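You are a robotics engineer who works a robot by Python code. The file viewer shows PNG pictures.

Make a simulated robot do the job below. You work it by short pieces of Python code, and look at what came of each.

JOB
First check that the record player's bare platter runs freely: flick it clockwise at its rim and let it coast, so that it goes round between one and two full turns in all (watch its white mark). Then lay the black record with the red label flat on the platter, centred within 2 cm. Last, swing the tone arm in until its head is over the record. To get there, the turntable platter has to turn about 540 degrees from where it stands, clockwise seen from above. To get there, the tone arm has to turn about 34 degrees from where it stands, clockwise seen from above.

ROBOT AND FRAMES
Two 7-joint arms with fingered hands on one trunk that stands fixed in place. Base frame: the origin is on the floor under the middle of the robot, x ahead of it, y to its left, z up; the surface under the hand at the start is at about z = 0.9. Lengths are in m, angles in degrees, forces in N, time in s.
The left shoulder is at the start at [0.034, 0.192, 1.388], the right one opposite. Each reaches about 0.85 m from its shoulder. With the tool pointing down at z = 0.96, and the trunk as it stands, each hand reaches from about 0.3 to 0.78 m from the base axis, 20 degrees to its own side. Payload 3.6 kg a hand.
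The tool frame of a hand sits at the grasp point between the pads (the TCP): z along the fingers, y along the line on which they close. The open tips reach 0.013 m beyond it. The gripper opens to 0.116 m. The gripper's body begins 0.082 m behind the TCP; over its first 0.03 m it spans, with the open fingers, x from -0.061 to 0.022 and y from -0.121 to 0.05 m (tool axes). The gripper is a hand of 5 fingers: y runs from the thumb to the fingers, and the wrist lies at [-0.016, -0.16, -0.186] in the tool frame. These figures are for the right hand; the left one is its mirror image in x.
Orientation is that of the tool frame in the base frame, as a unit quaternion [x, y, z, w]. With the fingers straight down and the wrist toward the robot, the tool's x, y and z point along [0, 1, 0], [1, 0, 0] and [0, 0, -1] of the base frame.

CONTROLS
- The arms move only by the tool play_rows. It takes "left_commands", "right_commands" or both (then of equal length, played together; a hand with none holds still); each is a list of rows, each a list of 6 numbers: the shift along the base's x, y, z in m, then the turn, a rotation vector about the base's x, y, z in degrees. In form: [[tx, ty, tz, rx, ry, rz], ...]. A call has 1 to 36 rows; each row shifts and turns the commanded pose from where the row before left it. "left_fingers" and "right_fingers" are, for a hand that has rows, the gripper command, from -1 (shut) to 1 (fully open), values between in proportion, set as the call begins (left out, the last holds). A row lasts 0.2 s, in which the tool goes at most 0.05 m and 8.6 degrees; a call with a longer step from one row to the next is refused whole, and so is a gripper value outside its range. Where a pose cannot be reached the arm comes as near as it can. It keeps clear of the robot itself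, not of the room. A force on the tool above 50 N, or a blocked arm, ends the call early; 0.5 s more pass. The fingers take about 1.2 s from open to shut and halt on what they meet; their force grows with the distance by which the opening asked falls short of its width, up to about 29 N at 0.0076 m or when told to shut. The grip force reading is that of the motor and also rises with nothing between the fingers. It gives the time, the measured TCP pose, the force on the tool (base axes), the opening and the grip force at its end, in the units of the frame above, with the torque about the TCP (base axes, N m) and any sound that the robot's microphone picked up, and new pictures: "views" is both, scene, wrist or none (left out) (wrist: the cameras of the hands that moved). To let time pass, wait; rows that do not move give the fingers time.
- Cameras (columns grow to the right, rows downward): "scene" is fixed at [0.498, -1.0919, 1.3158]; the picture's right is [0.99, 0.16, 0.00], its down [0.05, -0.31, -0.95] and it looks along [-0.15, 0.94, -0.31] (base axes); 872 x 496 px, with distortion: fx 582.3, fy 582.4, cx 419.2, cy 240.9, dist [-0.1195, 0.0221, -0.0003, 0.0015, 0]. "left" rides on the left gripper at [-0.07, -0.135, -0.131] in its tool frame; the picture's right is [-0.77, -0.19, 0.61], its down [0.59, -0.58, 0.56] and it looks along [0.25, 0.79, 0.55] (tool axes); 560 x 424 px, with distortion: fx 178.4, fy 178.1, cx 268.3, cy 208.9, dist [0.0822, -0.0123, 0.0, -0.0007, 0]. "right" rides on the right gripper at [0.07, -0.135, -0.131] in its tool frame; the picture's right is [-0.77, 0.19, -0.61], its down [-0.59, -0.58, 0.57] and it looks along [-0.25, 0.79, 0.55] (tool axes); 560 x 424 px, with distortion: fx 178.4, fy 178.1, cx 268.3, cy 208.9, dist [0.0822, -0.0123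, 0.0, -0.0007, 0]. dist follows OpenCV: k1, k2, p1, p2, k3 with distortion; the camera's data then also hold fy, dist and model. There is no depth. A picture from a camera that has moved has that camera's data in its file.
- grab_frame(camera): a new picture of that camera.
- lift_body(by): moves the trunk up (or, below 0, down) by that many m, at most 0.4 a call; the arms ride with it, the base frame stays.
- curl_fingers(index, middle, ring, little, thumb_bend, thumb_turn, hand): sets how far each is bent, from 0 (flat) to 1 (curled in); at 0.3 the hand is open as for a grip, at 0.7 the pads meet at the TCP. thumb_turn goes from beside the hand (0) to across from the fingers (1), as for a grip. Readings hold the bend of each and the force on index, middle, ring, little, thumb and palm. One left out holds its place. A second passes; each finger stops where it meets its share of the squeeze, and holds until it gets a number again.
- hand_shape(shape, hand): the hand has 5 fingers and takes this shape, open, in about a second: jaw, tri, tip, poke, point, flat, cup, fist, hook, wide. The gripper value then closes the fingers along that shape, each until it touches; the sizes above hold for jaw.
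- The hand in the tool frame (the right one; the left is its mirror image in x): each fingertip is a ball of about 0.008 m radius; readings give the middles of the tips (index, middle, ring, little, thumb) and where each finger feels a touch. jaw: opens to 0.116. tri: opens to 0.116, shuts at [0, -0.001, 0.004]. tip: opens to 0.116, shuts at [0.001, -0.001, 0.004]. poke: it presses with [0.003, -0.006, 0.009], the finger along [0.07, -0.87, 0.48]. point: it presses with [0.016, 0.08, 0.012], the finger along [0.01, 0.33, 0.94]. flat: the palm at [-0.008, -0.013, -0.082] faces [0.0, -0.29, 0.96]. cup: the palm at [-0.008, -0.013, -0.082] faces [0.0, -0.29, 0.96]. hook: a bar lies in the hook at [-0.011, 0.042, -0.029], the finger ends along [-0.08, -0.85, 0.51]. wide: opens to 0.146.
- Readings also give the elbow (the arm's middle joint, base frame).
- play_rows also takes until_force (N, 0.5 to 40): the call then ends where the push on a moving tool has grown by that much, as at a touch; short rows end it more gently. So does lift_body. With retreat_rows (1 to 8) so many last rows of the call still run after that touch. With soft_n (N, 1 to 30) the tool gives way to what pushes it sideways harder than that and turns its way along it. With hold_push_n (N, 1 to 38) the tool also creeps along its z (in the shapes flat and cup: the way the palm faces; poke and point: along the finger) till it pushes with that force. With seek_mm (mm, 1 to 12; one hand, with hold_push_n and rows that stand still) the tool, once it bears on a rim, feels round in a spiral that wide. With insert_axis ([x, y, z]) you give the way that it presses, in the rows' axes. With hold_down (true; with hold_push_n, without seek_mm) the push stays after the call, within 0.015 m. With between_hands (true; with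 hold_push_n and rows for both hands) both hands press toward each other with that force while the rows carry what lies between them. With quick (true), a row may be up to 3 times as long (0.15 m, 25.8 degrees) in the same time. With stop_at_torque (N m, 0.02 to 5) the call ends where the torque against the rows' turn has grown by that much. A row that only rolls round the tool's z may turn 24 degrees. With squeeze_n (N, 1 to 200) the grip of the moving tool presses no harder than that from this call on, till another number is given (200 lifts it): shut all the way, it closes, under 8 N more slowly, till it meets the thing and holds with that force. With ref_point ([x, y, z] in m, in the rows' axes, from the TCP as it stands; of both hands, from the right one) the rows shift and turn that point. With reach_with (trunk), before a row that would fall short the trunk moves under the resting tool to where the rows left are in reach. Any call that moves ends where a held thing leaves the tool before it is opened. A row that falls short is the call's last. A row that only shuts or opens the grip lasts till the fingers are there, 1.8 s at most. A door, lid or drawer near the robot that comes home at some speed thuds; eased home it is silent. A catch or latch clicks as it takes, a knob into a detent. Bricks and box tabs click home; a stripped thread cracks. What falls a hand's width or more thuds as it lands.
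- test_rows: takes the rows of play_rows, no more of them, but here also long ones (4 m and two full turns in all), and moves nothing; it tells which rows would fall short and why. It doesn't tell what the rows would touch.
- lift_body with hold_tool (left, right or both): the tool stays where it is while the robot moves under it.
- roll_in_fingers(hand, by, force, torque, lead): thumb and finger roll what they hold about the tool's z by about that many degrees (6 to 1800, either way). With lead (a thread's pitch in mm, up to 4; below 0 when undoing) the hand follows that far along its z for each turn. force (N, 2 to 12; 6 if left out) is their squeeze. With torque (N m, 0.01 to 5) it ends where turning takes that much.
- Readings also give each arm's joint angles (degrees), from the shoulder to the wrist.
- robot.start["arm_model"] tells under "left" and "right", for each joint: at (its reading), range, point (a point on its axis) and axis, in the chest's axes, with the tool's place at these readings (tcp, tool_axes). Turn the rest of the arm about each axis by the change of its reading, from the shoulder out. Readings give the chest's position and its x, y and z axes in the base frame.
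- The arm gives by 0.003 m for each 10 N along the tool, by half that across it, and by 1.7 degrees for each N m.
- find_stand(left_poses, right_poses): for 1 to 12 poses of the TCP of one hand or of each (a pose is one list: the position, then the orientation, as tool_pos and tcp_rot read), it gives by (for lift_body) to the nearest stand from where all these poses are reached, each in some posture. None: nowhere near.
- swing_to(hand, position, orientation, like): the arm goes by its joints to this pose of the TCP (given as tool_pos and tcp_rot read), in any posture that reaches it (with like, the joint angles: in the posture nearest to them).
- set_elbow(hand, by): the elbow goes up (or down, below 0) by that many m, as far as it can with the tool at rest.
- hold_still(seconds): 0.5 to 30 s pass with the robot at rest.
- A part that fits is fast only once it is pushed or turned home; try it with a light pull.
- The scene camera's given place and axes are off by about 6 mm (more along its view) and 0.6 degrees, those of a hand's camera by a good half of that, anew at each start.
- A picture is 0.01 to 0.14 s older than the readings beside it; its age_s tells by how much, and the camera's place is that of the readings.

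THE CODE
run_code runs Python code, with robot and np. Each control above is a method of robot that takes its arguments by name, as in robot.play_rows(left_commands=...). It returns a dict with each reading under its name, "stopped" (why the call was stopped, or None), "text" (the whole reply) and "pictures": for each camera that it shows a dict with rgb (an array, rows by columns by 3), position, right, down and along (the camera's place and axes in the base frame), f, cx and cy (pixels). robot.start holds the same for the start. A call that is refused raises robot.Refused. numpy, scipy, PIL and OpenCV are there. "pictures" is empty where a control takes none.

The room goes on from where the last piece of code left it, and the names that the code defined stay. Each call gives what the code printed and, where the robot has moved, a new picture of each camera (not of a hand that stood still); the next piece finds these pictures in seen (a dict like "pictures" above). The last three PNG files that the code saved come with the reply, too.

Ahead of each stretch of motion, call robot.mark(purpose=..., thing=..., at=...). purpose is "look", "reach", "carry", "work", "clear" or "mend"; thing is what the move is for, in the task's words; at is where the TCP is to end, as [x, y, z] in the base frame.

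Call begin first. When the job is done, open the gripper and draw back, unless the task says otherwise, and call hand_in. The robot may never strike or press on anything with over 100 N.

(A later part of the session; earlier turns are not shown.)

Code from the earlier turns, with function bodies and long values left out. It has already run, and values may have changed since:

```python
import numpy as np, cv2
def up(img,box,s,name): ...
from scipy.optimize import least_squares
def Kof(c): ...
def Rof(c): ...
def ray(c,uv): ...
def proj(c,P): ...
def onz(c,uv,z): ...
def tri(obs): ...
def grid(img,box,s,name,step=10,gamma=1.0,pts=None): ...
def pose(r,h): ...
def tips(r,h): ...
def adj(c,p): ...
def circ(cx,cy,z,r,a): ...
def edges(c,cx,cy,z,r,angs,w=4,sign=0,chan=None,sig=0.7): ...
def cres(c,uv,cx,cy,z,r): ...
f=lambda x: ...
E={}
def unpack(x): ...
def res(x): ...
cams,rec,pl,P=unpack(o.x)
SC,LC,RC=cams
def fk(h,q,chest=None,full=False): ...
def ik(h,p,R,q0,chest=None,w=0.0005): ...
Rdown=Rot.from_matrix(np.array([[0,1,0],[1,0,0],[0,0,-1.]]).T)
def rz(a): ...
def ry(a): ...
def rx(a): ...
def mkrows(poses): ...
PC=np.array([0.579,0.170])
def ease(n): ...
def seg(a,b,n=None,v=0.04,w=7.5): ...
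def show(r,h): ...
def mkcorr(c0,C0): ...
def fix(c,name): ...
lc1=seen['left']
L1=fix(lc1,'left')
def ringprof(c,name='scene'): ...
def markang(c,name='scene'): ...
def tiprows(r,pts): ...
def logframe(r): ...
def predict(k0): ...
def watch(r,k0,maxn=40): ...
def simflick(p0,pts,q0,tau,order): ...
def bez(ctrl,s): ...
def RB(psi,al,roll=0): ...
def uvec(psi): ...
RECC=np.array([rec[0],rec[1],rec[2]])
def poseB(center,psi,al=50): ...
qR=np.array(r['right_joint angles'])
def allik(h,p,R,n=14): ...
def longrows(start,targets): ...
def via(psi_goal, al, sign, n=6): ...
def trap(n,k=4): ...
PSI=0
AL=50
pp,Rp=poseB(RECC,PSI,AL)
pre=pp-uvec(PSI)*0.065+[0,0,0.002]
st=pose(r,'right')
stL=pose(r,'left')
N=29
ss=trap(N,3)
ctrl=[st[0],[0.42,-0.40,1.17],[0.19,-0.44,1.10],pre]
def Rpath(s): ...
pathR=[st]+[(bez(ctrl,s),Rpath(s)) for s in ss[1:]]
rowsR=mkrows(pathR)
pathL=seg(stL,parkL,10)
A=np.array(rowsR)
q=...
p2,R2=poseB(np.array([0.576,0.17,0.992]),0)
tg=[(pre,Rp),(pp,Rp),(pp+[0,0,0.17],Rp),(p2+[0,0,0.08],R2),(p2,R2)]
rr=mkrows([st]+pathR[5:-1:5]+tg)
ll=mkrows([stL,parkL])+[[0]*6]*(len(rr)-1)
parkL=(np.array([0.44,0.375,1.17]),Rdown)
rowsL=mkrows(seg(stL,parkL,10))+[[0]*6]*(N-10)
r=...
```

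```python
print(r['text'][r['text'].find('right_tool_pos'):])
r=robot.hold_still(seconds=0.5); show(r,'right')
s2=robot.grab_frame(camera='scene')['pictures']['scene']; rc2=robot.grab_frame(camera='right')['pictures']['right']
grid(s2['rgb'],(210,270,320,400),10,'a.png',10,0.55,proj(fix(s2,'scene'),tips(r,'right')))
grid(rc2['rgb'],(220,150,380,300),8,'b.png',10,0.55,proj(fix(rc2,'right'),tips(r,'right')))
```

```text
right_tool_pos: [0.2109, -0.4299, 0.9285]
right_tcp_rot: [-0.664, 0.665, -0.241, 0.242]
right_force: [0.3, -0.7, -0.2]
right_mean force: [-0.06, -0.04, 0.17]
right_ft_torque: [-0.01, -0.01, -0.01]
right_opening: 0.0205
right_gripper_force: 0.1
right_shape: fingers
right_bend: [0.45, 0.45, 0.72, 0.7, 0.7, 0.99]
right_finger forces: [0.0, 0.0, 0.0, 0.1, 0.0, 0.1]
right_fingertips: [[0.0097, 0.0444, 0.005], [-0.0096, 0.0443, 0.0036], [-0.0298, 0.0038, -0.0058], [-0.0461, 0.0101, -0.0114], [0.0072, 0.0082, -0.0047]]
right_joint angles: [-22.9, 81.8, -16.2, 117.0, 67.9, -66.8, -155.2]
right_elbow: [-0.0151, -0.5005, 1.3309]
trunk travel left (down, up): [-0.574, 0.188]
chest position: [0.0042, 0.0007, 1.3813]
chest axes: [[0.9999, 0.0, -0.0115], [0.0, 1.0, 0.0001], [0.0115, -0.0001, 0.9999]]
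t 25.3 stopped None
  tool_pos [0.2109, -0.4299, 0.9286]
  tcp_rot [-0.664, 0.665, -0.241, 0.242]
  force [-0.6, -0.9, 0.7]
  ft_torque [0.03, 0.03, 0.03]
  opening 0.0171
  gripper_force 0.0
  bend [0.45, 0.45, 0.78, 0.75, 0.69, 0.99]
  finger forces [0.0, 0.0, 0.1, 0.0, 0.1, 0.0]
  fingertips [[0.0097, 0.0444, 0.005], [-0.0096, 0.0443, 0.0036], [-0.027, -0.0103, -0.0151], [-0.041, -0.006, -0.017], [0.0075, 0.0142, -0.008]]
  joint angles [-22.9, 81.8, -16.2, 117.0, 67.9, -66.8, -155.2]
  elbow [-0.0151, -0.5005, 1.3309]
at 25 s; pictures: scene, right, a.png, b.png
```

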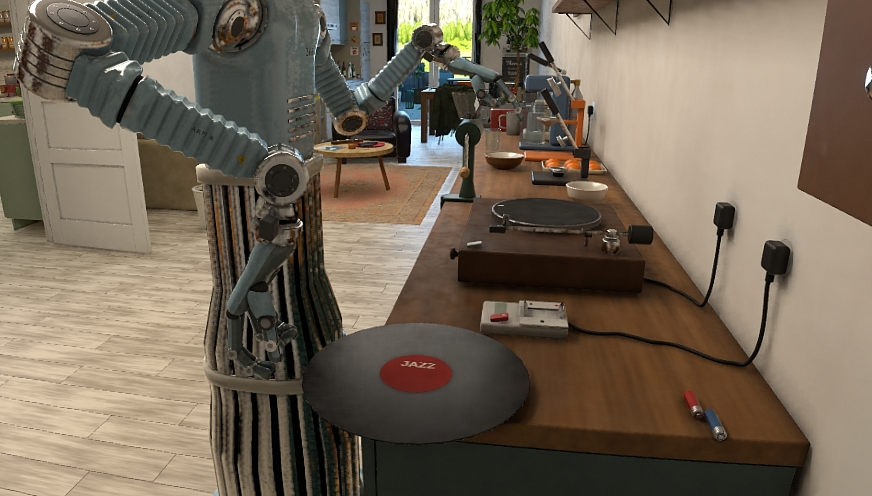

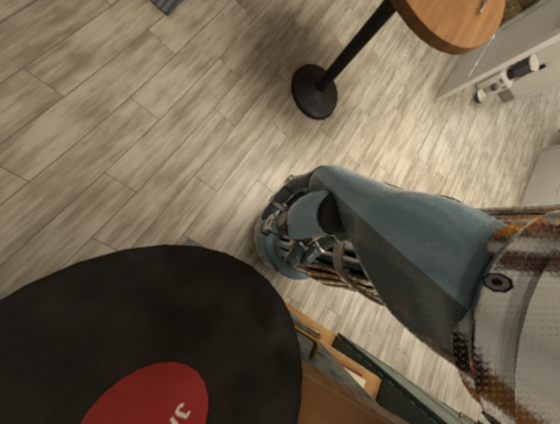

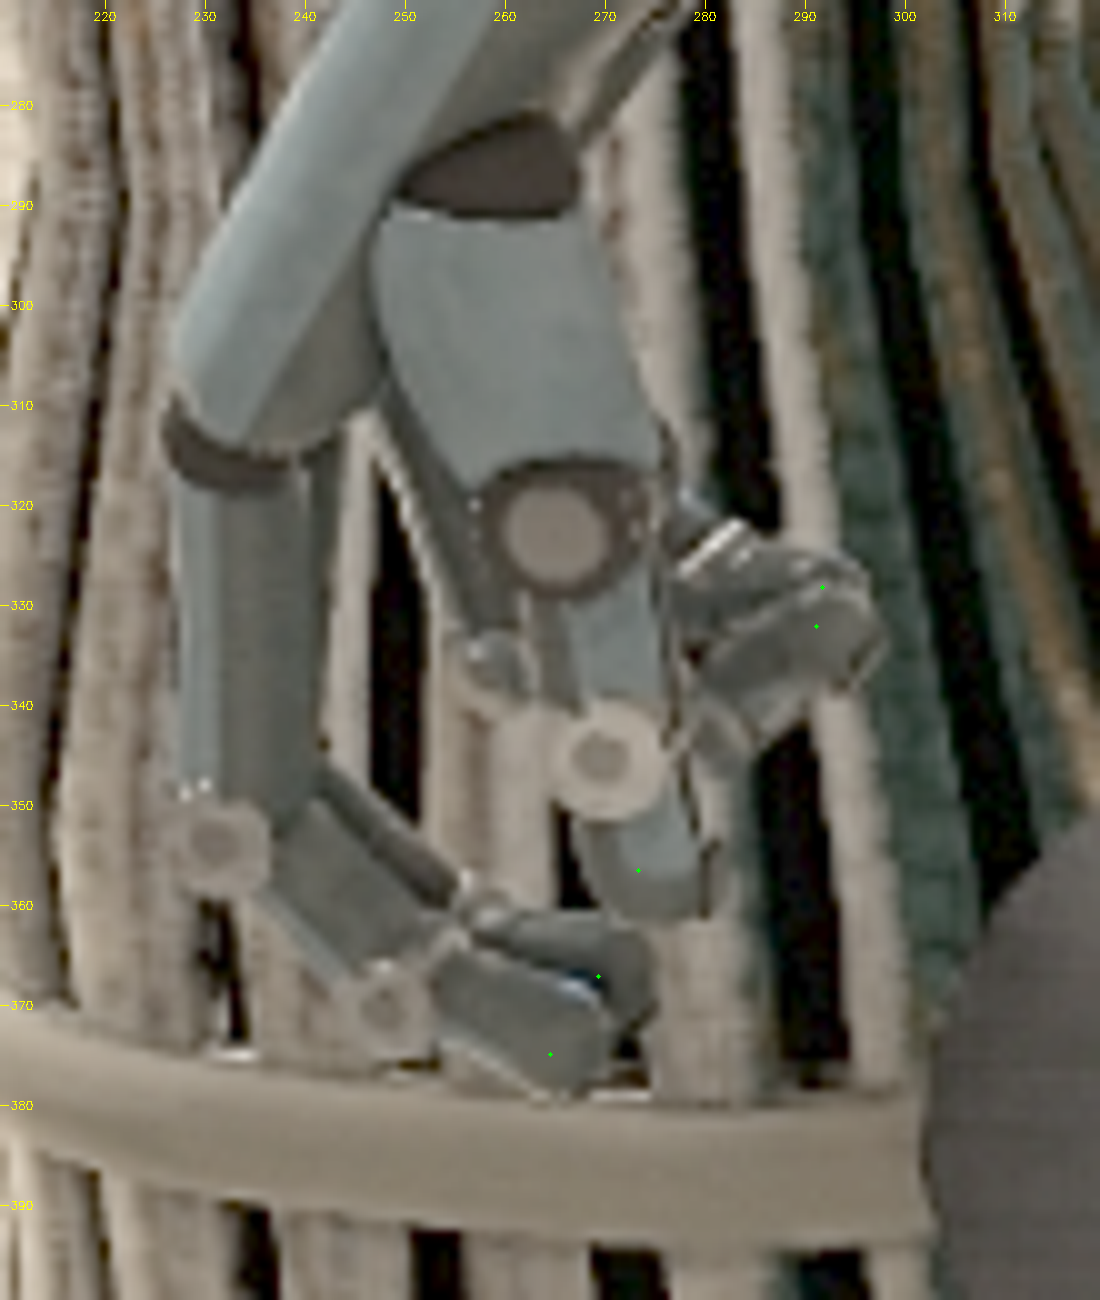

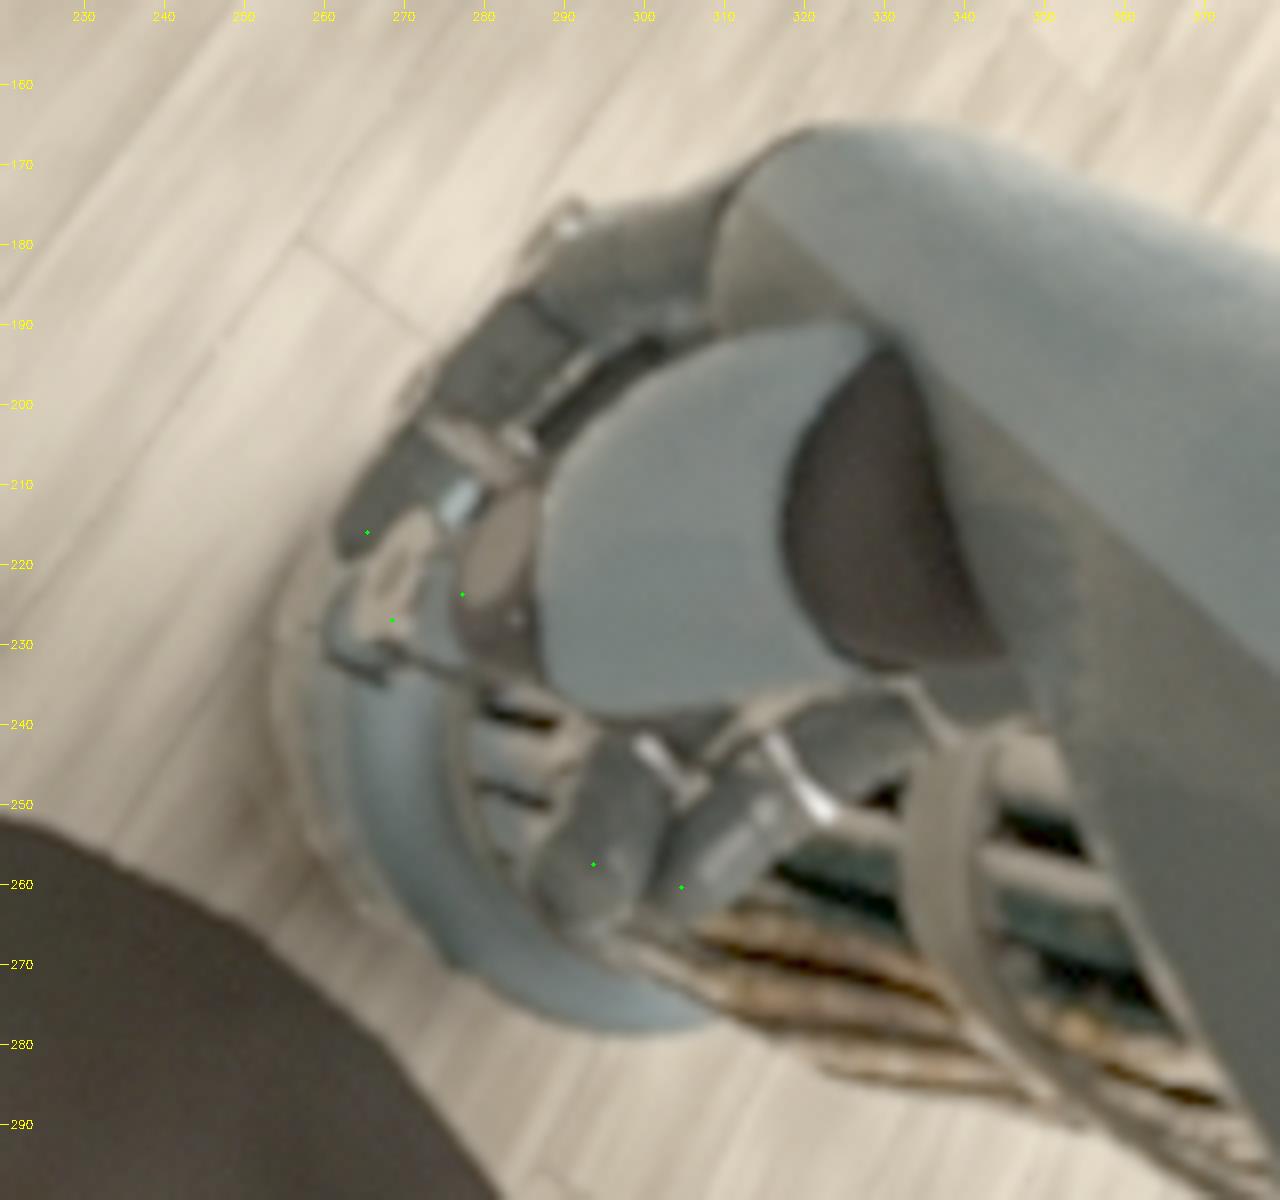

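```python
r=robot.hold_still(seconds=1.5); show(r,'right')
s2=robot.grab_frame(camera='scene')['pictures']['scene']; rc2=robot.grab_frame(camera='right')['pictures']['right']
grid(s2['rgb'],(210,270,320,400),10,'a.png',10,0.55,proj(fix(s2,'scene'),tips(r,'right')))
grid(rc2['rgb'],(220,150,380,300),8,'b.png',10,0.55,proj(fix(rc2,'right'),tips(r,'right')))
```

```text
t 26.8 stopped None
  tool_pos [0.2109, -0.4299, 0.9286]
  tcp_rot [-0.664, 0.665, -0.241, 0.243]
  force [0.0, 0.4, -0.1]
  ft_torque [-0.01, -0.03, -0.01]
  opening 0.0202
  gripper_force 0.1
  bend [0.45, 0.45, 0.96, 0.91, 0.61, 1.0]
  finger forces [0.0, 0.0, 0.1, 0.0, 0.0, 0.0]
  fingertips [[0.0097, 0.0444, 0.005], [-0.0096, 0.0443, 0.0036], [-0.0237, -0.0347, -0.0517], [-0.0345, -0.0344, -0.0453], [0.007, 0.0095, -0.0052]]
  joint angles [-22.9, 81.8, -16.2, 117.0, 67.9, -66.8, -155.2]
  elbow [-0.0151, -0.5005, 1.3309]
at 27 s; pictures: scene, right, a.png, b.png
```

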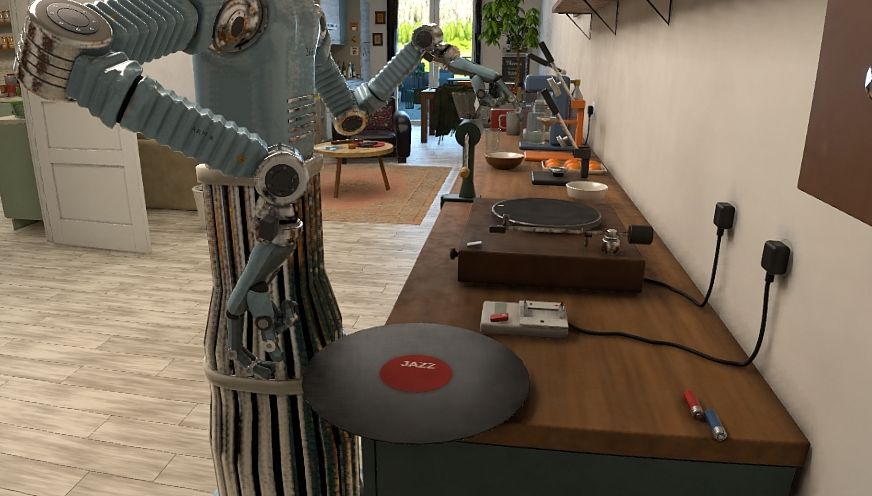

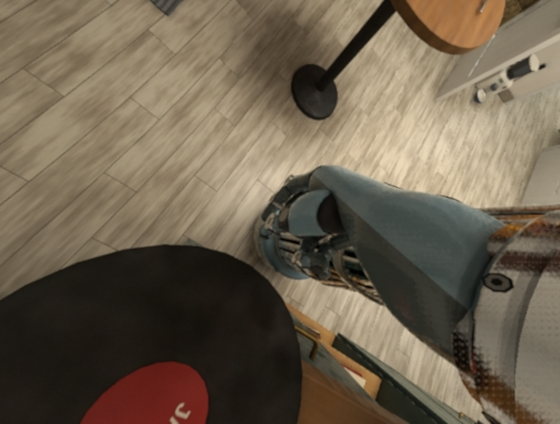

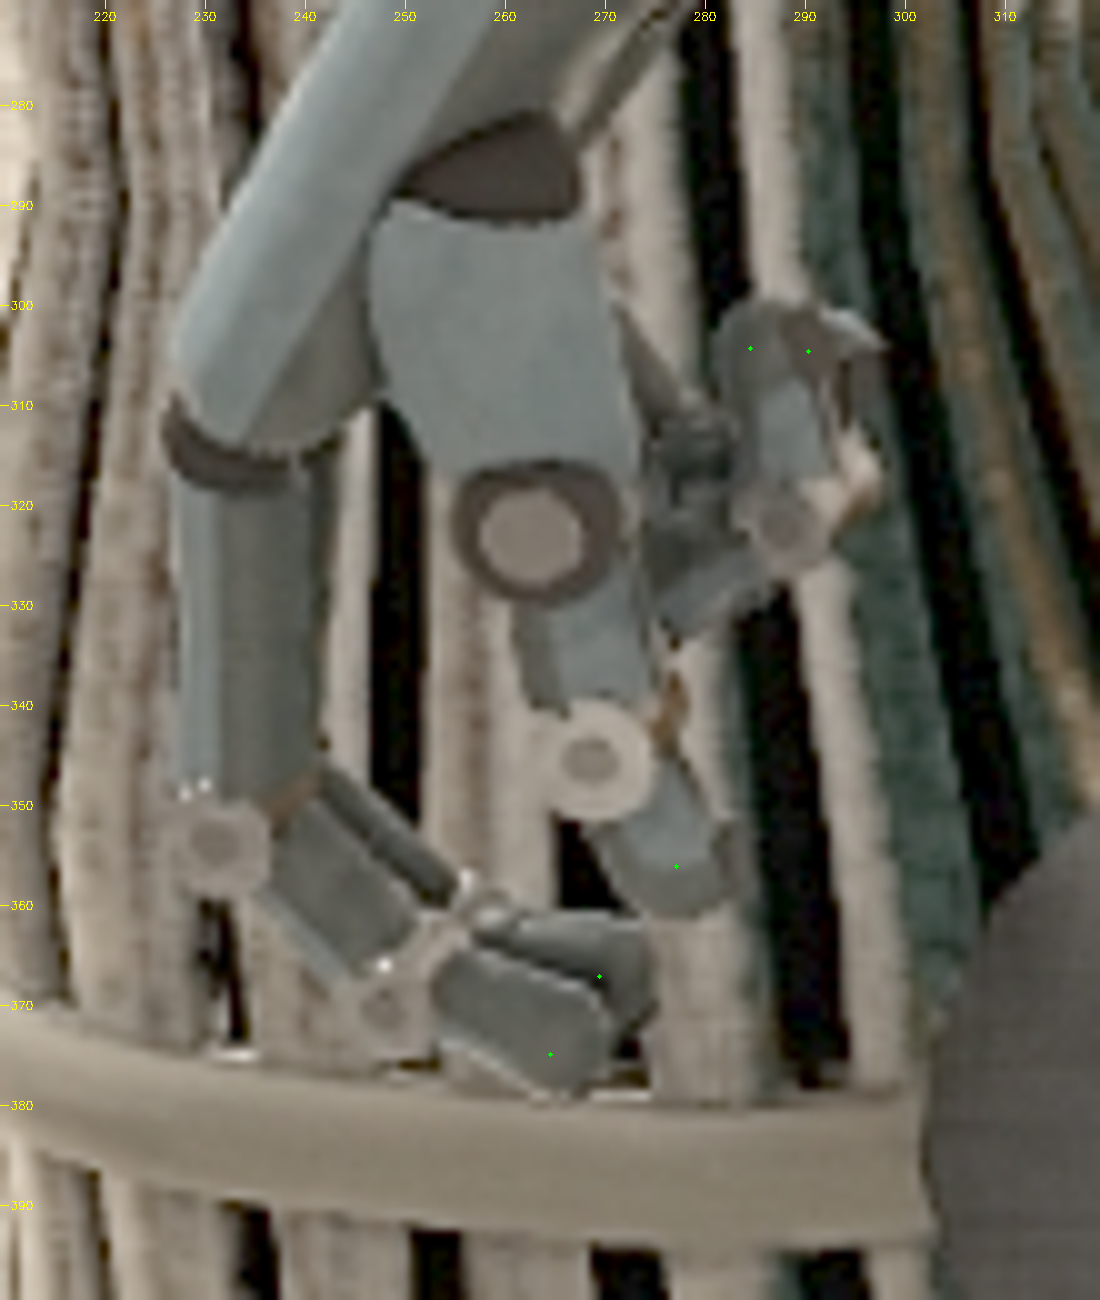

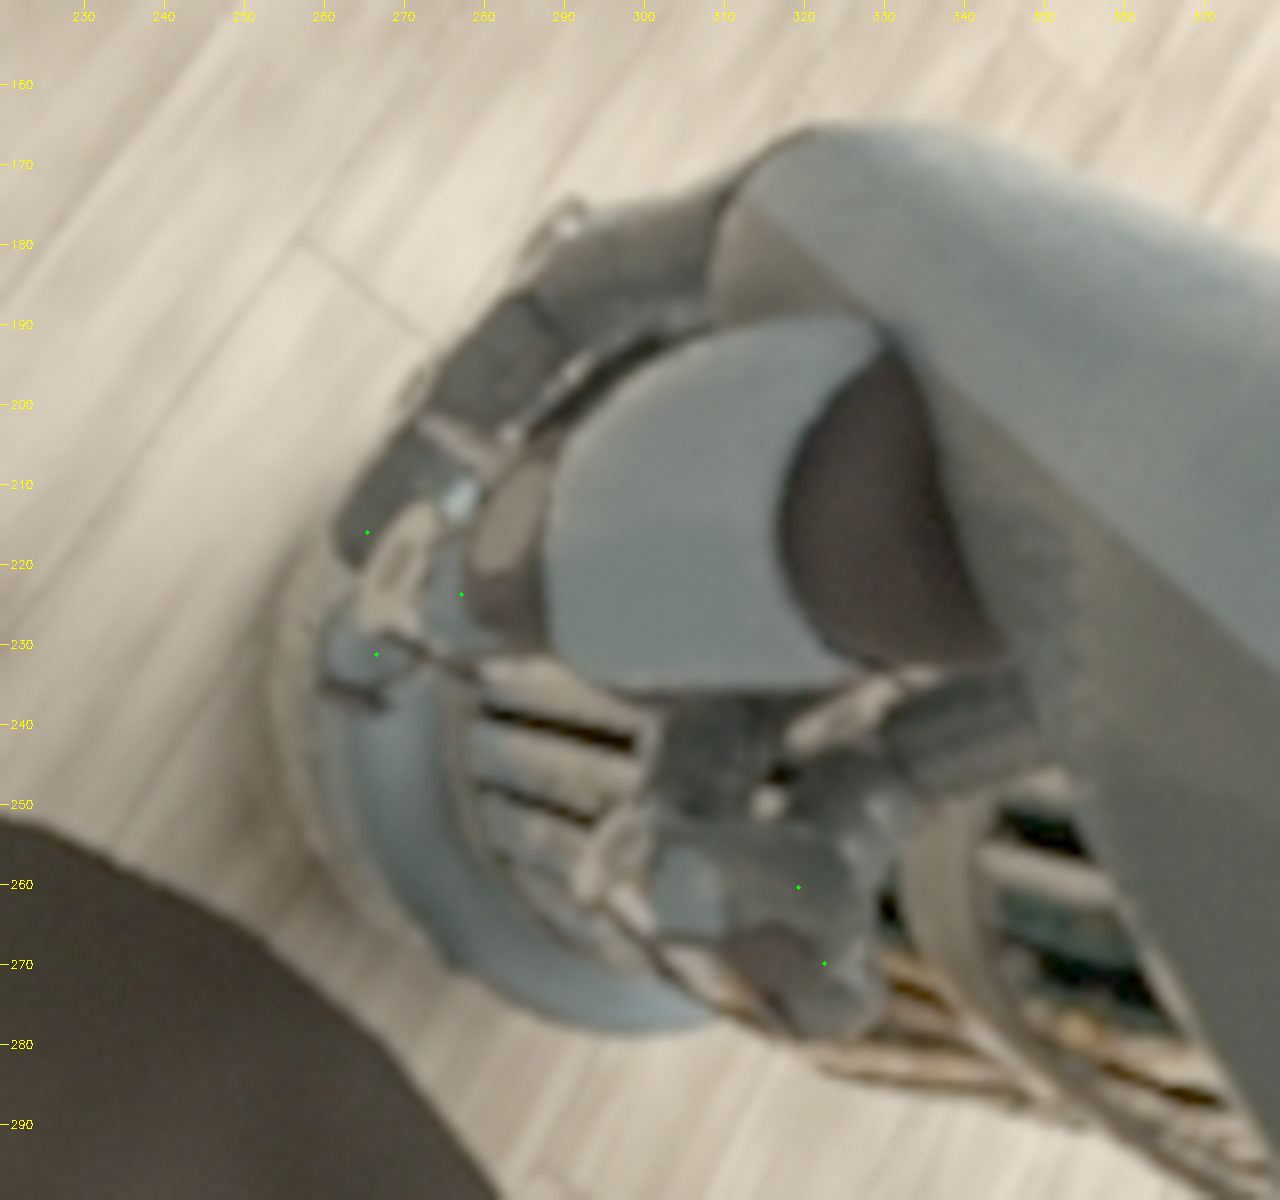

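```python
S2=fix(s2,'scene'); R2c=fix(rc2,'right')
# refine the record with the close hand view
e_r=edges(R2c,*rec[:4],range(110,290,5),w=5,sign=1)
e_l=edges(R2c,rec[0],rec[1],rec[5],rec[4],range(90,300,8),w=5,sign=-1,chan=[1,-.5,-.5])
grid(rc2['rgb'],(0,220,330,424),4,'a.png',20,0.55,np.r_[e_r,e_l])
f=lambda x:np.r_[cres(SC,E['rec_s'],*x[:4]),cres(RC,E['rec_r'],*x[:4]),cres(SC,E['lab_s'],*x[:3],x[4]),cres(RC,E['lab_r'],*x[:3],x[4]),cres(R2c,e_r,*x[:4]),cres(R2c,e_l,*x[:3],x[4])]
o=least_squares(f,rec[:5],loss='soft_l1');print(o.x,np.round(cres(R2c,e_r,*o.x[:4]),1),np.round(cres(R2c,e_l,*o.x[:3],o.x[4]),1)); rec2=o.x
st=pose(r,'right'); qR=np.array(r['right_joint angles'])
def poseA(center,psi,al=0,depth=0.013):
    return np.array(center)-uvec(psi)*(0.149-depth),RB(psi,al)
for psi in (0,-10):
    pa,Ra=poseA([rec2[0],rec2[1],rec2[2]-0.0015],psi)
    q,e,er=ik('right',pa,Ra,qR); print('pick',psi,pa,np.round(q),e)
    for psi2 in (0,10,20,30):
        s=(0.179+0.01*np.sin(np.radians(psi2)))/np.cos(np.radians(psi2))-0.131
        p2,R2=poseA(np.r_[PC,0.989]-s*uvec(psi2),psi2)
        tg=[(pa,Ra),(pa+[0,0,0.18],Ra),((pa+p2)/2+[0,0,0.15],RB(psi2,0)),(p2+[0,0,0.08],R2),(p2,R2)]
        qq=q.copy()
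        for p_,R_ in tg: qq,e,er=ik('right',p_,R_,qq)
        print('  ',psi2,round(s,3),np.round(qq),robot.test_rows(right_commands=longrows(st,tg))['text'].split('\n')[0][:300])
```

```text
[ 0.3898 -0.4304  0.9179  0.149   0.0477] [ 0.4  0.1  0.5  0.2  0.7  0.1  0.7  0.4  0.2  0.2  0.1  0.4 -0.1  0.3 -0.3  0.2 -0.2 -0.1 -0.2 -0.3 -0.1 -0.5 -0.1 -0.8 -0.1 -0.4 -0.1 -0.3 -0.4] [-0.  -0.1  0.   0.   0.3  0.1  0.2  0.2  0.1  0.  -0.2  0.  -0.2 -0.1 -0.5 -0.1 -0.6 -0.5 -0.6 -0.5 -0.6]
pick 0 [ 0.2538 -0.4304  0.9164] [ -47.   49.   -1.  111.   36.  -16. -171.] 3.1478977053468117e-07
   0 0.048 [  10.  -18.  -59.   85.  -38.  -84. -120.] right hand would fall short: row 3, 4, 5 (row 3: joint 1, 4 at its end (1 is at the shoulder); short by 0.27 m and 0.0 degrees; another posture of the arm reaches the last pose; with reach_with the robot looks for a place from which the rows are in reach)
   10 0.053 [  -7.  -17.  -50.   99.  -40.  -71. -146.] right hand would fall short: row 3, 4, 5 (row 3: joint 1, 4 at its end (1 is at the shoulder); short by 0.248 m and 8.0 degrees; another posture of the arm reaches the last pose; with reach_with the robot looks for a place from which the rows are in reach)
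   20 0.063 [  -3.   -3.  -50.  111.  -23.  -73. -153.] right hand would fall short: row 3, 4, 5 (row 3: joint 1, 4 at its end (1 is at the shoulder); short by 0.219 m and 15.0 degrees; another posture of the arm reaches the last pose; with reach_with the robot looks for a place from which the rows are in reach)
   30 0.081 [   1.   12.  -48.  119.   -6.  -71. -158.] right hand would fall short: row 3, 4, 5 (row 3: joint 1, 4 at its end (1 is at the shoulder); short by 0.185 m and 22.0 degrees; another posture of the arm reaches the last pose; with reach_with the robot looks for a place from which the rows are in reach)
pick -10 [ 0.2559 -0.4068  0.9164] [ -46.   33.    2.  117.   19.  -29. -162.] 4.0791136382416033e-07
   0 0.048 [  10.  -18.  -59.   85.  -38.  -84. -120.] right hand would fall short: row 2, 3, 4, 5 (row 2: joint 1, 4 at its end (1 is at the shoulder); short by 0.021 m and 0.0 degrees; another posture of the arm reaches the last pose; with reach_with the robot looks for a place from which the rows are in reach)
   10 0.053 [  -7.  -17.  -50.   99.  -40.  -71. -146.] right hand would fall short: row 2, 3, 4, 5 (row 2: joint 1, 4 at its end (1 is at the shoulder); short by 0.021 m and 0.0 degrees; another posture of the arm reaches the last pose; with reach_with the robot looks for a place from which the rows are in reach)
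   20 0.063 [  -3.   -3.  -50.  111.  -24.  -73. -154.] right hand would fall short: row 2, 3, 4, 5 (row 2: joint 1, 4 at its end (1 is at the shoulder); short by 0.021 m and 0.0 degrees; another posture of the arm reaches the last pose; with reach_with the robot looks for a place from which the rows are in reach)
   30 0.081 [   1.   12.  -48.  119.   -6.  -71. -158.] right hand would fall short: row 2, 3, 4, 5 (row 2: joint 1, 4 at its end (1 is at the shoulder); short by 0.021 m and 0.0 degrees; another posture of the arm reaches the last pose; with reach_with the robot looks for a place from which the rows are in reach)
at 27 s; pictures: scene, a.png
```

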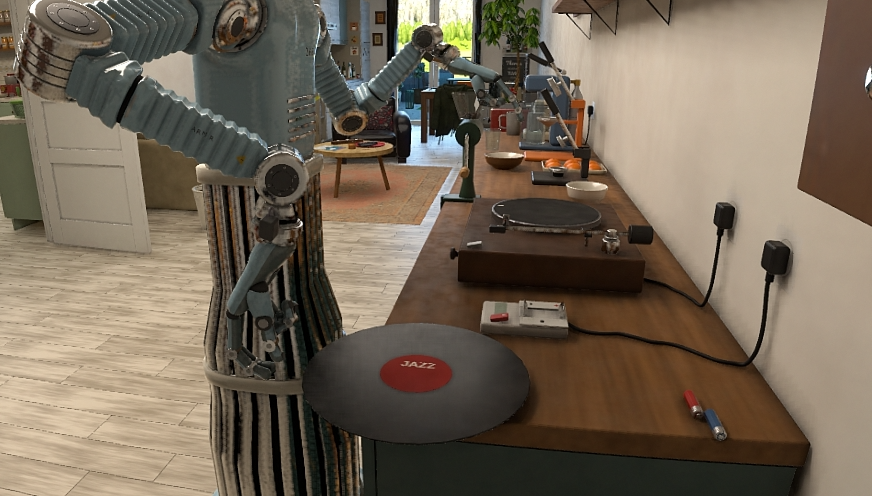

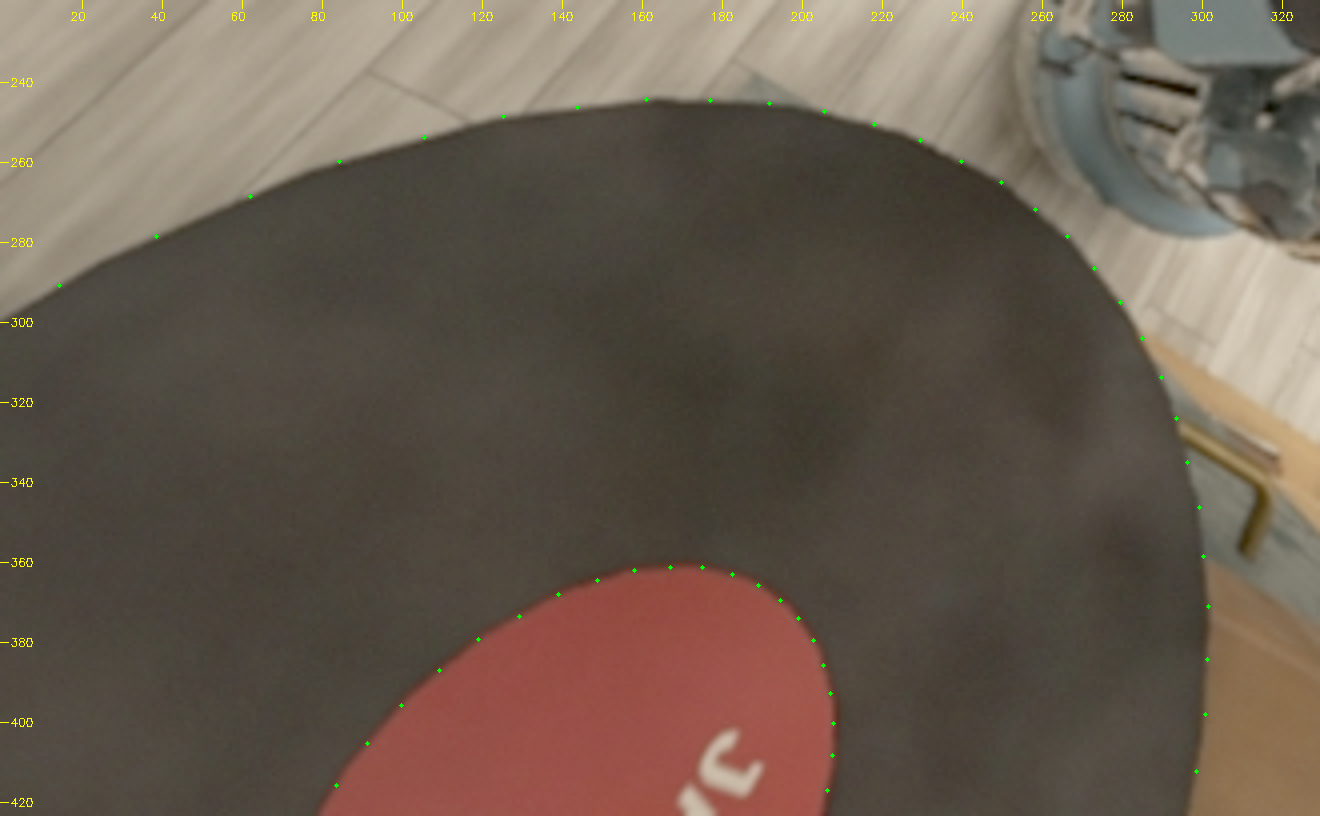

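```python
lc3=robot.grab_frame(camera='left')['pictures']['left']; L3=fix(lc3,'left')
def box(x0,x1,y0,y1,z,n=12):
    t=np.linspace(0,1,n)[:,None]; c=np.array([[x0,y0,z],[x1,y0,z],[x1,y1,z],[x0,y1,z]])
    return np.concatenate([c[i]*(1-t)+c[(i+1)%4]*t for i in range(4)])
PB=box(0.411,0.744,-0.0785,0.3333,0.970)
pts=np.r_[PB,circ(PC[0],PC[1],0.9868,0.120,np.arange(0,360,10)),circ(PC[0],PC[1],0.972,0.120,np.arange(120,250,10))]
grid(lc3['rgb'],(290,110,560,330),5,'a.png',10,0.5,proj(L3,pts))
grid(lc1['rgb'],(220,90,440,310),6,'b.png',10,0.5,proj(L1,pts))
acc=np.mean([robot.grab_frame(camera='scene')['pictures']['scene']['rgb'].astype(float) for i in range(4)],0).astype(np.uint8)
grid(acc,(460,190,540,240),16,'c.png',5,0.5,proj(SC,np.r_[PB,circ(PC[0],PC[1],0.9868,0.120,np.arange(0,360,10)),circ(PC[0],PC[1],0.972,0.120,np.arange(170,360,10))]))
```

```text
at 27 s; pictures: a.png, b.png, c.png
```

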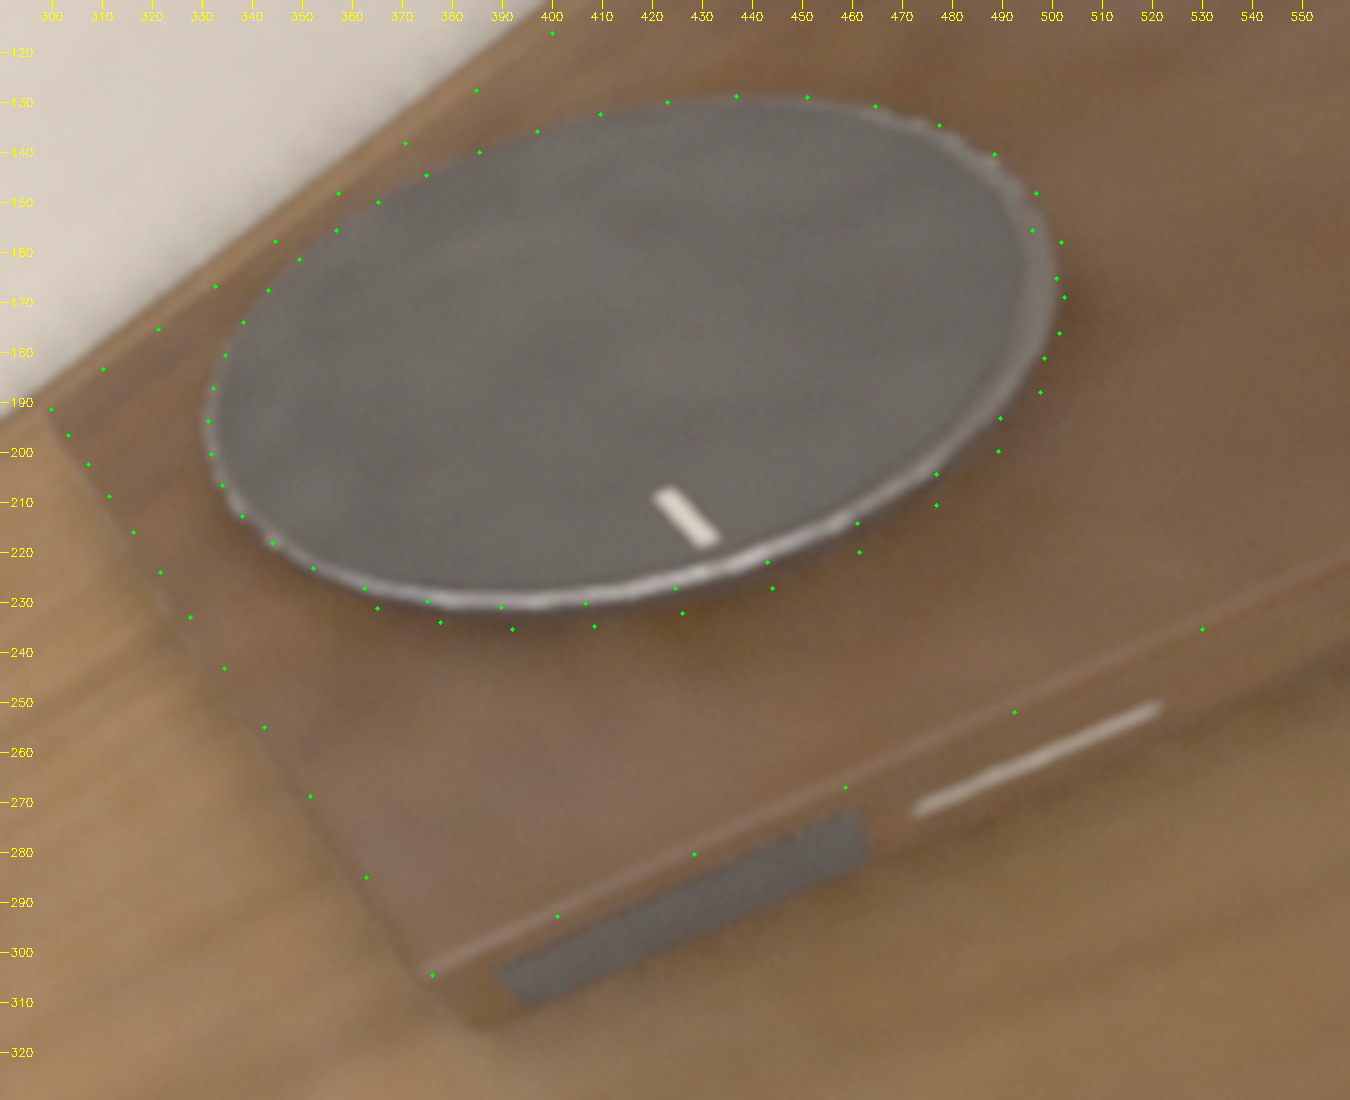

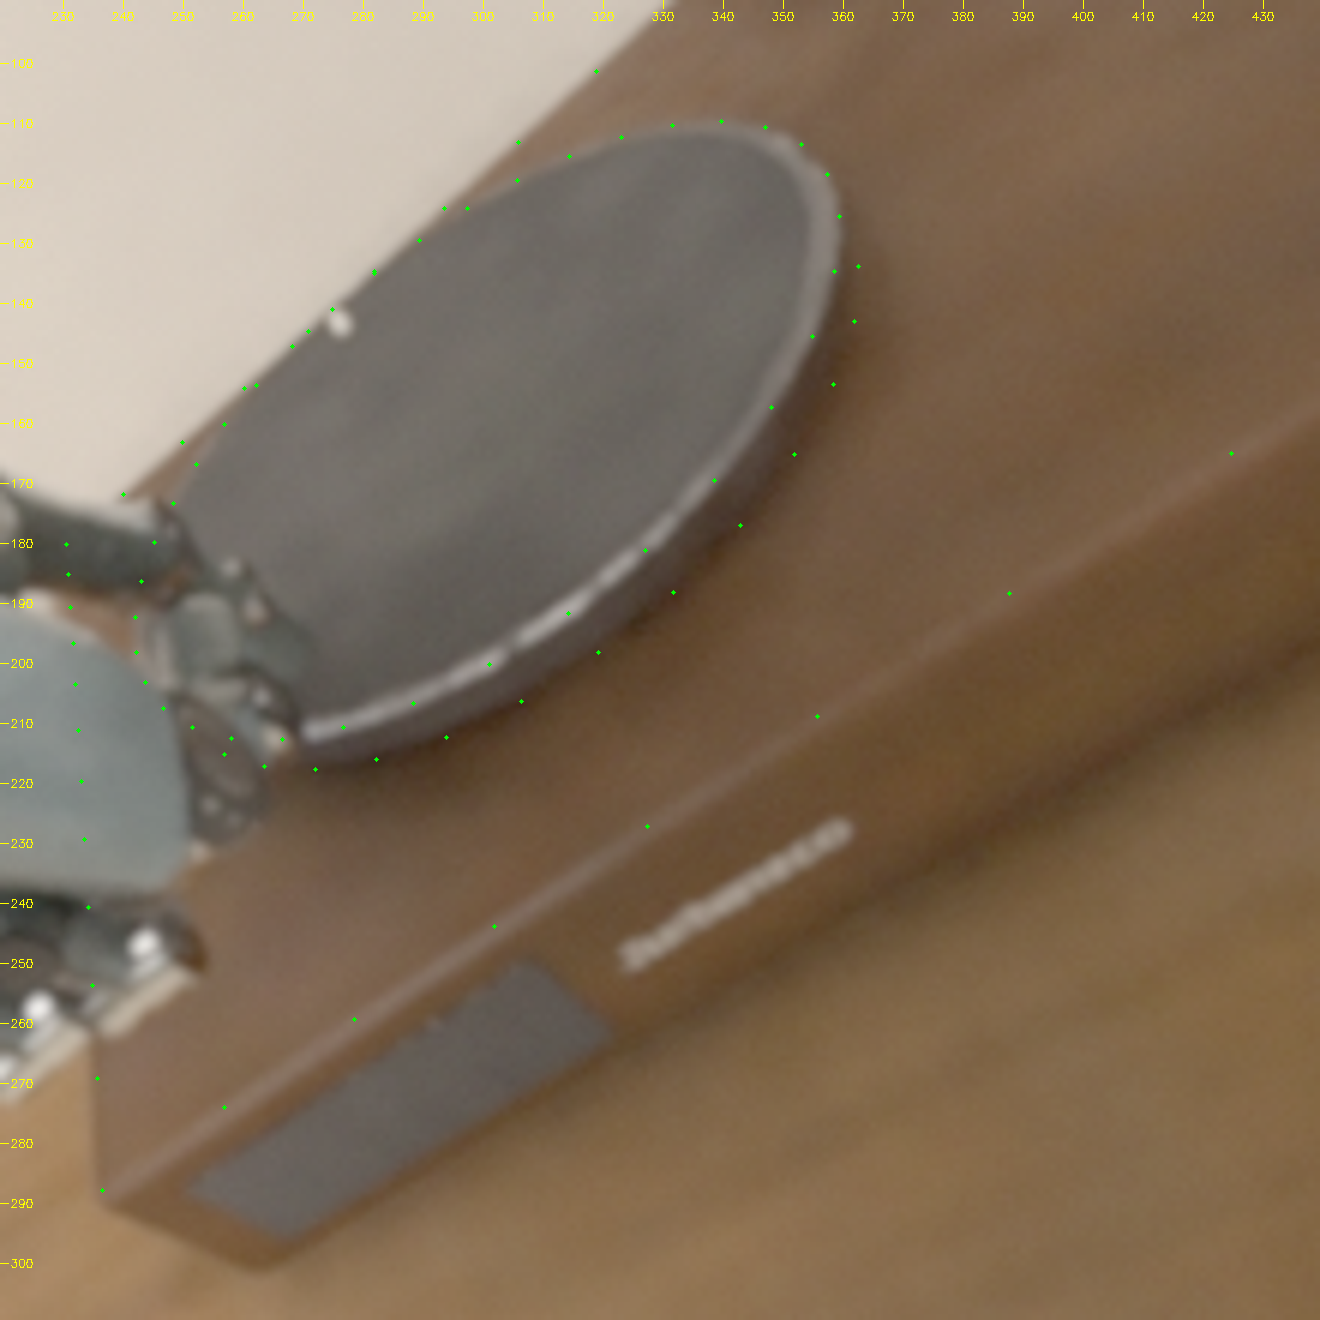

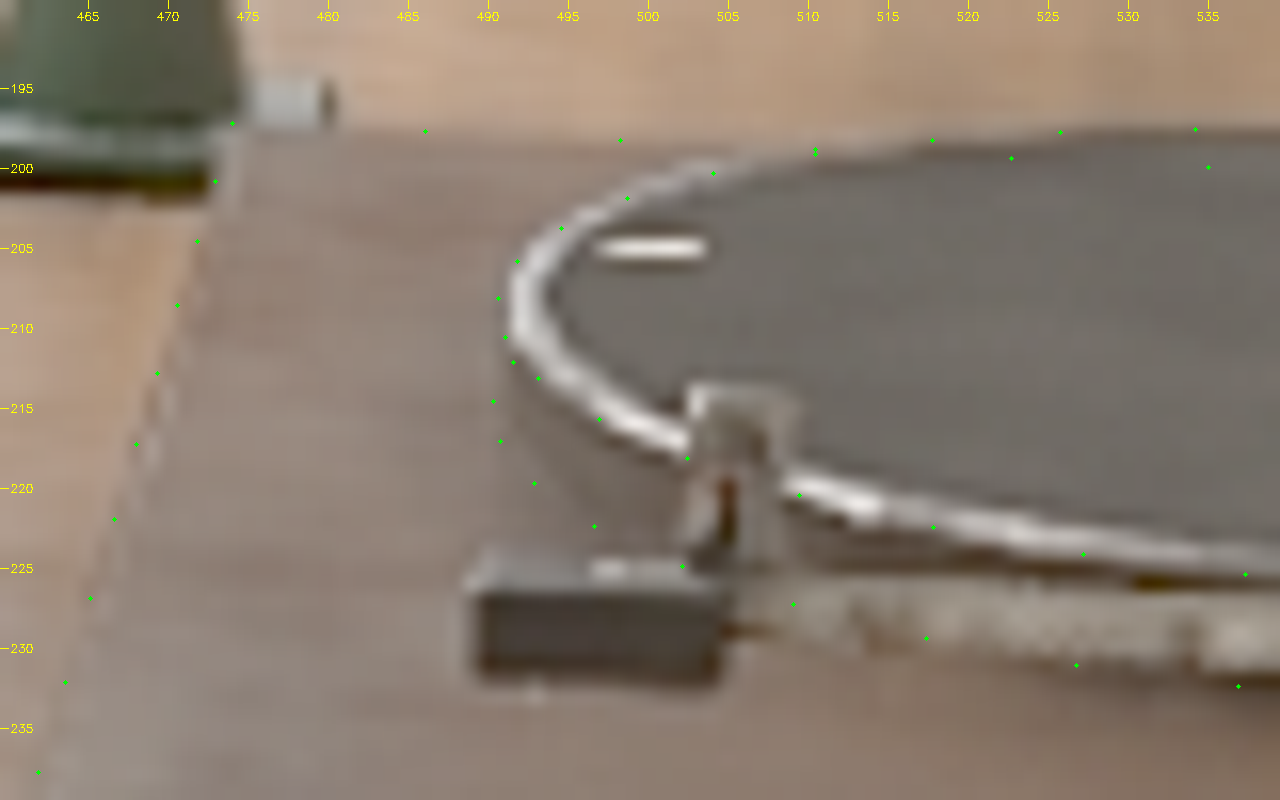

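```python
RCc=np.array([rec2[0],rec2[1],0.9162])
def placeA(psi2,xtip=0.401):
    s=(PC[0]-xtip+0.01*np.sin(np.radians(psi2)))/np.cos(np.radians(psi2))-0.131
    return s,poseA(np.r_[PC,0.989]-s*uvec(psi2),psi2)
for psi in (-5,-12):
    pa,Ra=poseA(RCc,psi)
    for psi2 in (5,12,20,28):
        s,(p2,R2)=placeA(psi2)
        tg=[(pa-0.04*uvec(psi),Ra),(pa,Ra),(pa+[0.01,0,0.04],Ra),(np.array([0.38,-0.37,1.04]),RB(psi,0)),(np.array([0.45,-0.27,1.09]),RB(0,0)),(np.array([0.46,-0.12,1.10]),RB(psi2/2,0)),(np.array([0.43,0.03,1.09]),RB(psi2,0)),(p2+[0,0,0.05],R2),(p2,R2),(p2-0.035*uvec(psi2)+[0,0,0.03],RB(psi2,35)),(p2+0.06*uvec(psi2)+[0,0,0.03],RB(psi2,35))]
        qq=qR.copy(); Q=[]
        for p_,R_ in tg: qq,e,er=ik('right',p_,R_,qq); Q.append(qq)
        print(psi,psi2,round(s,3),p2,np.round(Q[8]),robot.test_rows(right_commands=longrows(st,tg))['text'].split('\n')[0][:300])
print(np.round(Q))
```

```text
-5 5 0.049 [0.3951 0.1539 0.989 ] [  16.   -9.  -64.   93.  -28.  -88. -119.] every row is in reach
-5 12 0.053 [0.394  0.1307 0.989 ] [  14.   -2.  -62.  102.  -24.  -84. -127.] every row is in reach
-5 20 0.062 [0.3929 0.1023 0.989 ] [  11.    7.  -59.  111.  -17.  -79. -136.] every row is in reach
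-5 28 0.076 [0.3919 0.0705 0.989 ] [   8.   15.  -54.  118.   -8.  -74. -147.] every row is in reach
-12 5 0.049 [0.3951 0.1539 0.989 ] [  14.  -10.  -62.   93.  -30.  -86. -121.] every row is in reach
-12 12 0.053 [0.394  0.1307 0.989 ] [  11.   -3.  -61.  102.  -25.  -83. -129.] every row is in reach
-12 20 0.062 [0.3929 0.1023 0.989 ] [   8.    5.  -57.  111.  -18.  -78. -140.] every row is in reach
-12 28 0.076 [0.3919 0.0705 0.989 ] [   5.   13.  -52.  118.   -9.  -73. -151.] every row is in reach
[[ -52.   27.    3.  120.   17.  -27. -165.]
 [ -45.   28.    4.  118.   18.  -32. -164.]
 [ -46.   30.    7.  126.   19.  -39. -162.]
 [ -23.   34.    6.  134.   18.  -68. -154.]
 [  -4.   34.   -4.  135.   20.  -83. -155.]
 [   8.   24.  -22.  135.   13.  -90. -156.]
 [  14.   13.  -40.  130.    4.  -91. -157.]
 [   8.   11.  -51.  125.   -7.  -83. -153.]
 [   5.   13.  -52.  118.   -9.  -73. -151.]
 [  35.   12.  -52.  114.   34. -114. -133.]
 [  46.    5.  -48.   91.   36. -105. -141.]]
at 27 s; pictures: scene
```

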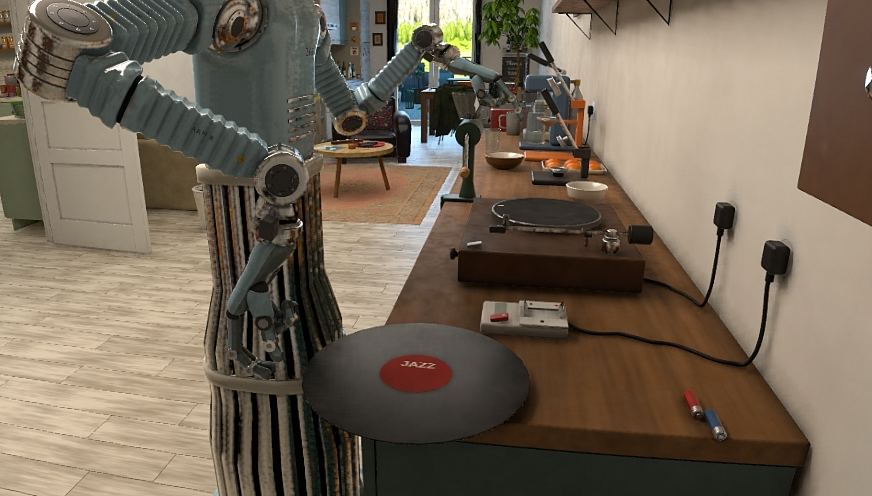

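```python
PSI=-8
pa,Ra=poseA(RCc,PSI,0,0.014)
robot.mark(purpose='reach',thing='black record with the red label',at=[float(v) for v in pa])
r=robot.hand_shape(shape='tri',hand='right'); show(r,'right')
st=pose(r,'right')
N=11; ss=trap(N,2)
ctrl=[st[0],[0.212,-0.415,0.92],pa-0.035*uvec(PSI),pa]
path=[st]+[(bez(ctrl,s),RB(PSI*min(1,s/0.85),50*(1-min(1,s/0.85)))) for s in ss[1:]]
rows=mkrows(path); A=np.array(rows); print(np.linalg.norm(A[:,:3],axis=1).max(),np.linalg.norm(A[:,3:],axis=1).max())
t=robot.test_rows(right_commands=rows)['text']; print(t)
if 'every row' in t:
    r=robot.play_rows(right_commands=rows,right_fingers=-0.3); show(r,'right'); print(tips(r,'right'))
    s3=robot.grab_frame(camera='scene')['pictures']['scene']; rc3=robot.grab_frame(camera='right')['pictures']['right']
    cc=circ(*rec2[:4],np.arange(100,260,5))
    grid(s3['rgb'],(220,270,380,430),8,'a.png',10,0.55,proj(fix(s3,'scene'),np.r_[tips(r,'right'),cc]))
    grid(rc3['rgb'],(160,150,380,370),6,'b.png',10,0.55,proj(fix(rc3,'right'),np.r_[tips(r,'right'),cc]))
```

```text
t 27.7 stopped None
  tool_pos [0.2109, -0.4298, 0.9286]
  tcp_rot [-0.664, 0.665, -0.241, 0.242]
  force [0.2, 0.2, -0.5]
  ft_torque [0.02, 0.02, 0.01]
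  opening 0.1068
  gripper_force 0.1
  bend [0.3, 0.3, 0.97, 0.96, 0.37, 0.98]
  finger forces [0.0, 0.1, 0.0, 0.1, 0.0, 0.0]
  fingertips [[0.0104, 0.0651, 0.0056], [-0.0104, 0.0652, 0.0053], [-0.0259, -0.0291, -0.0536], [-0.0366, -0.0308, -0.0589], [-0.0002, -0.0638, 0.0053]]
  joint angles [-22.9, 81.8, -16.2, 117.0, 67.9, -66.8, -155.2]
  elbow [-0.0151, -0.5005, 1.3309]
0.00834855589693593 6.337337578709759
every row is in reach
right fingertips at the last pose, as now bent (base frame): [[0.26, -0.422, 0.849], [0.262, -0.402, 0.849], [0.206, -0.379, 0.944], [0.202, -0.367, 0.944], [0.26, -0.412, 0.981]]
t 30.5 stopped None
  tool_pos [0.2558, -0.4104, 0.9154]
  tcp_rot [0.464, -0.533, 0.535, -0.464]
  force [-0.2, -0.2, 0.0]
  ft_torque [-0.01, 0.03, -0.01]
  opening 0.0396
  gripper_force 0.1
  bend [0.56, 0.56, 0.95, 0.96, 0.57, 1.0]
  finger forces [0.1, 0.1, 0.1, 0.0, 0.0, 0.0]
  fingertips [[0.0091, 0.028, 0.0048], [-0.01, 0.0284, 0.0035], [-0.0259, -0.0259, -0.0506], [-0.037, -0.029, -0.0598], [-0.0004, -0.0269, 0.0045]]
  joint angles [-46.1, 44.6, -3.5, 116.8, 8.4, -24.8, -142.8]
  elbow [-0.1747, -0.3885, 1.224]
[[ 0.2593 -0.4201  0.8874]
 [ 0.2607 -0.401   0.887 ]
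 [ 0.2093 -0.3776  0.9411]
 [ 0.2017 -0.3654  0.9442]
 [ 0.2603 -0.4106  0.9423]]
at 31 s; pictures: scene, right, a.png, b.png
```

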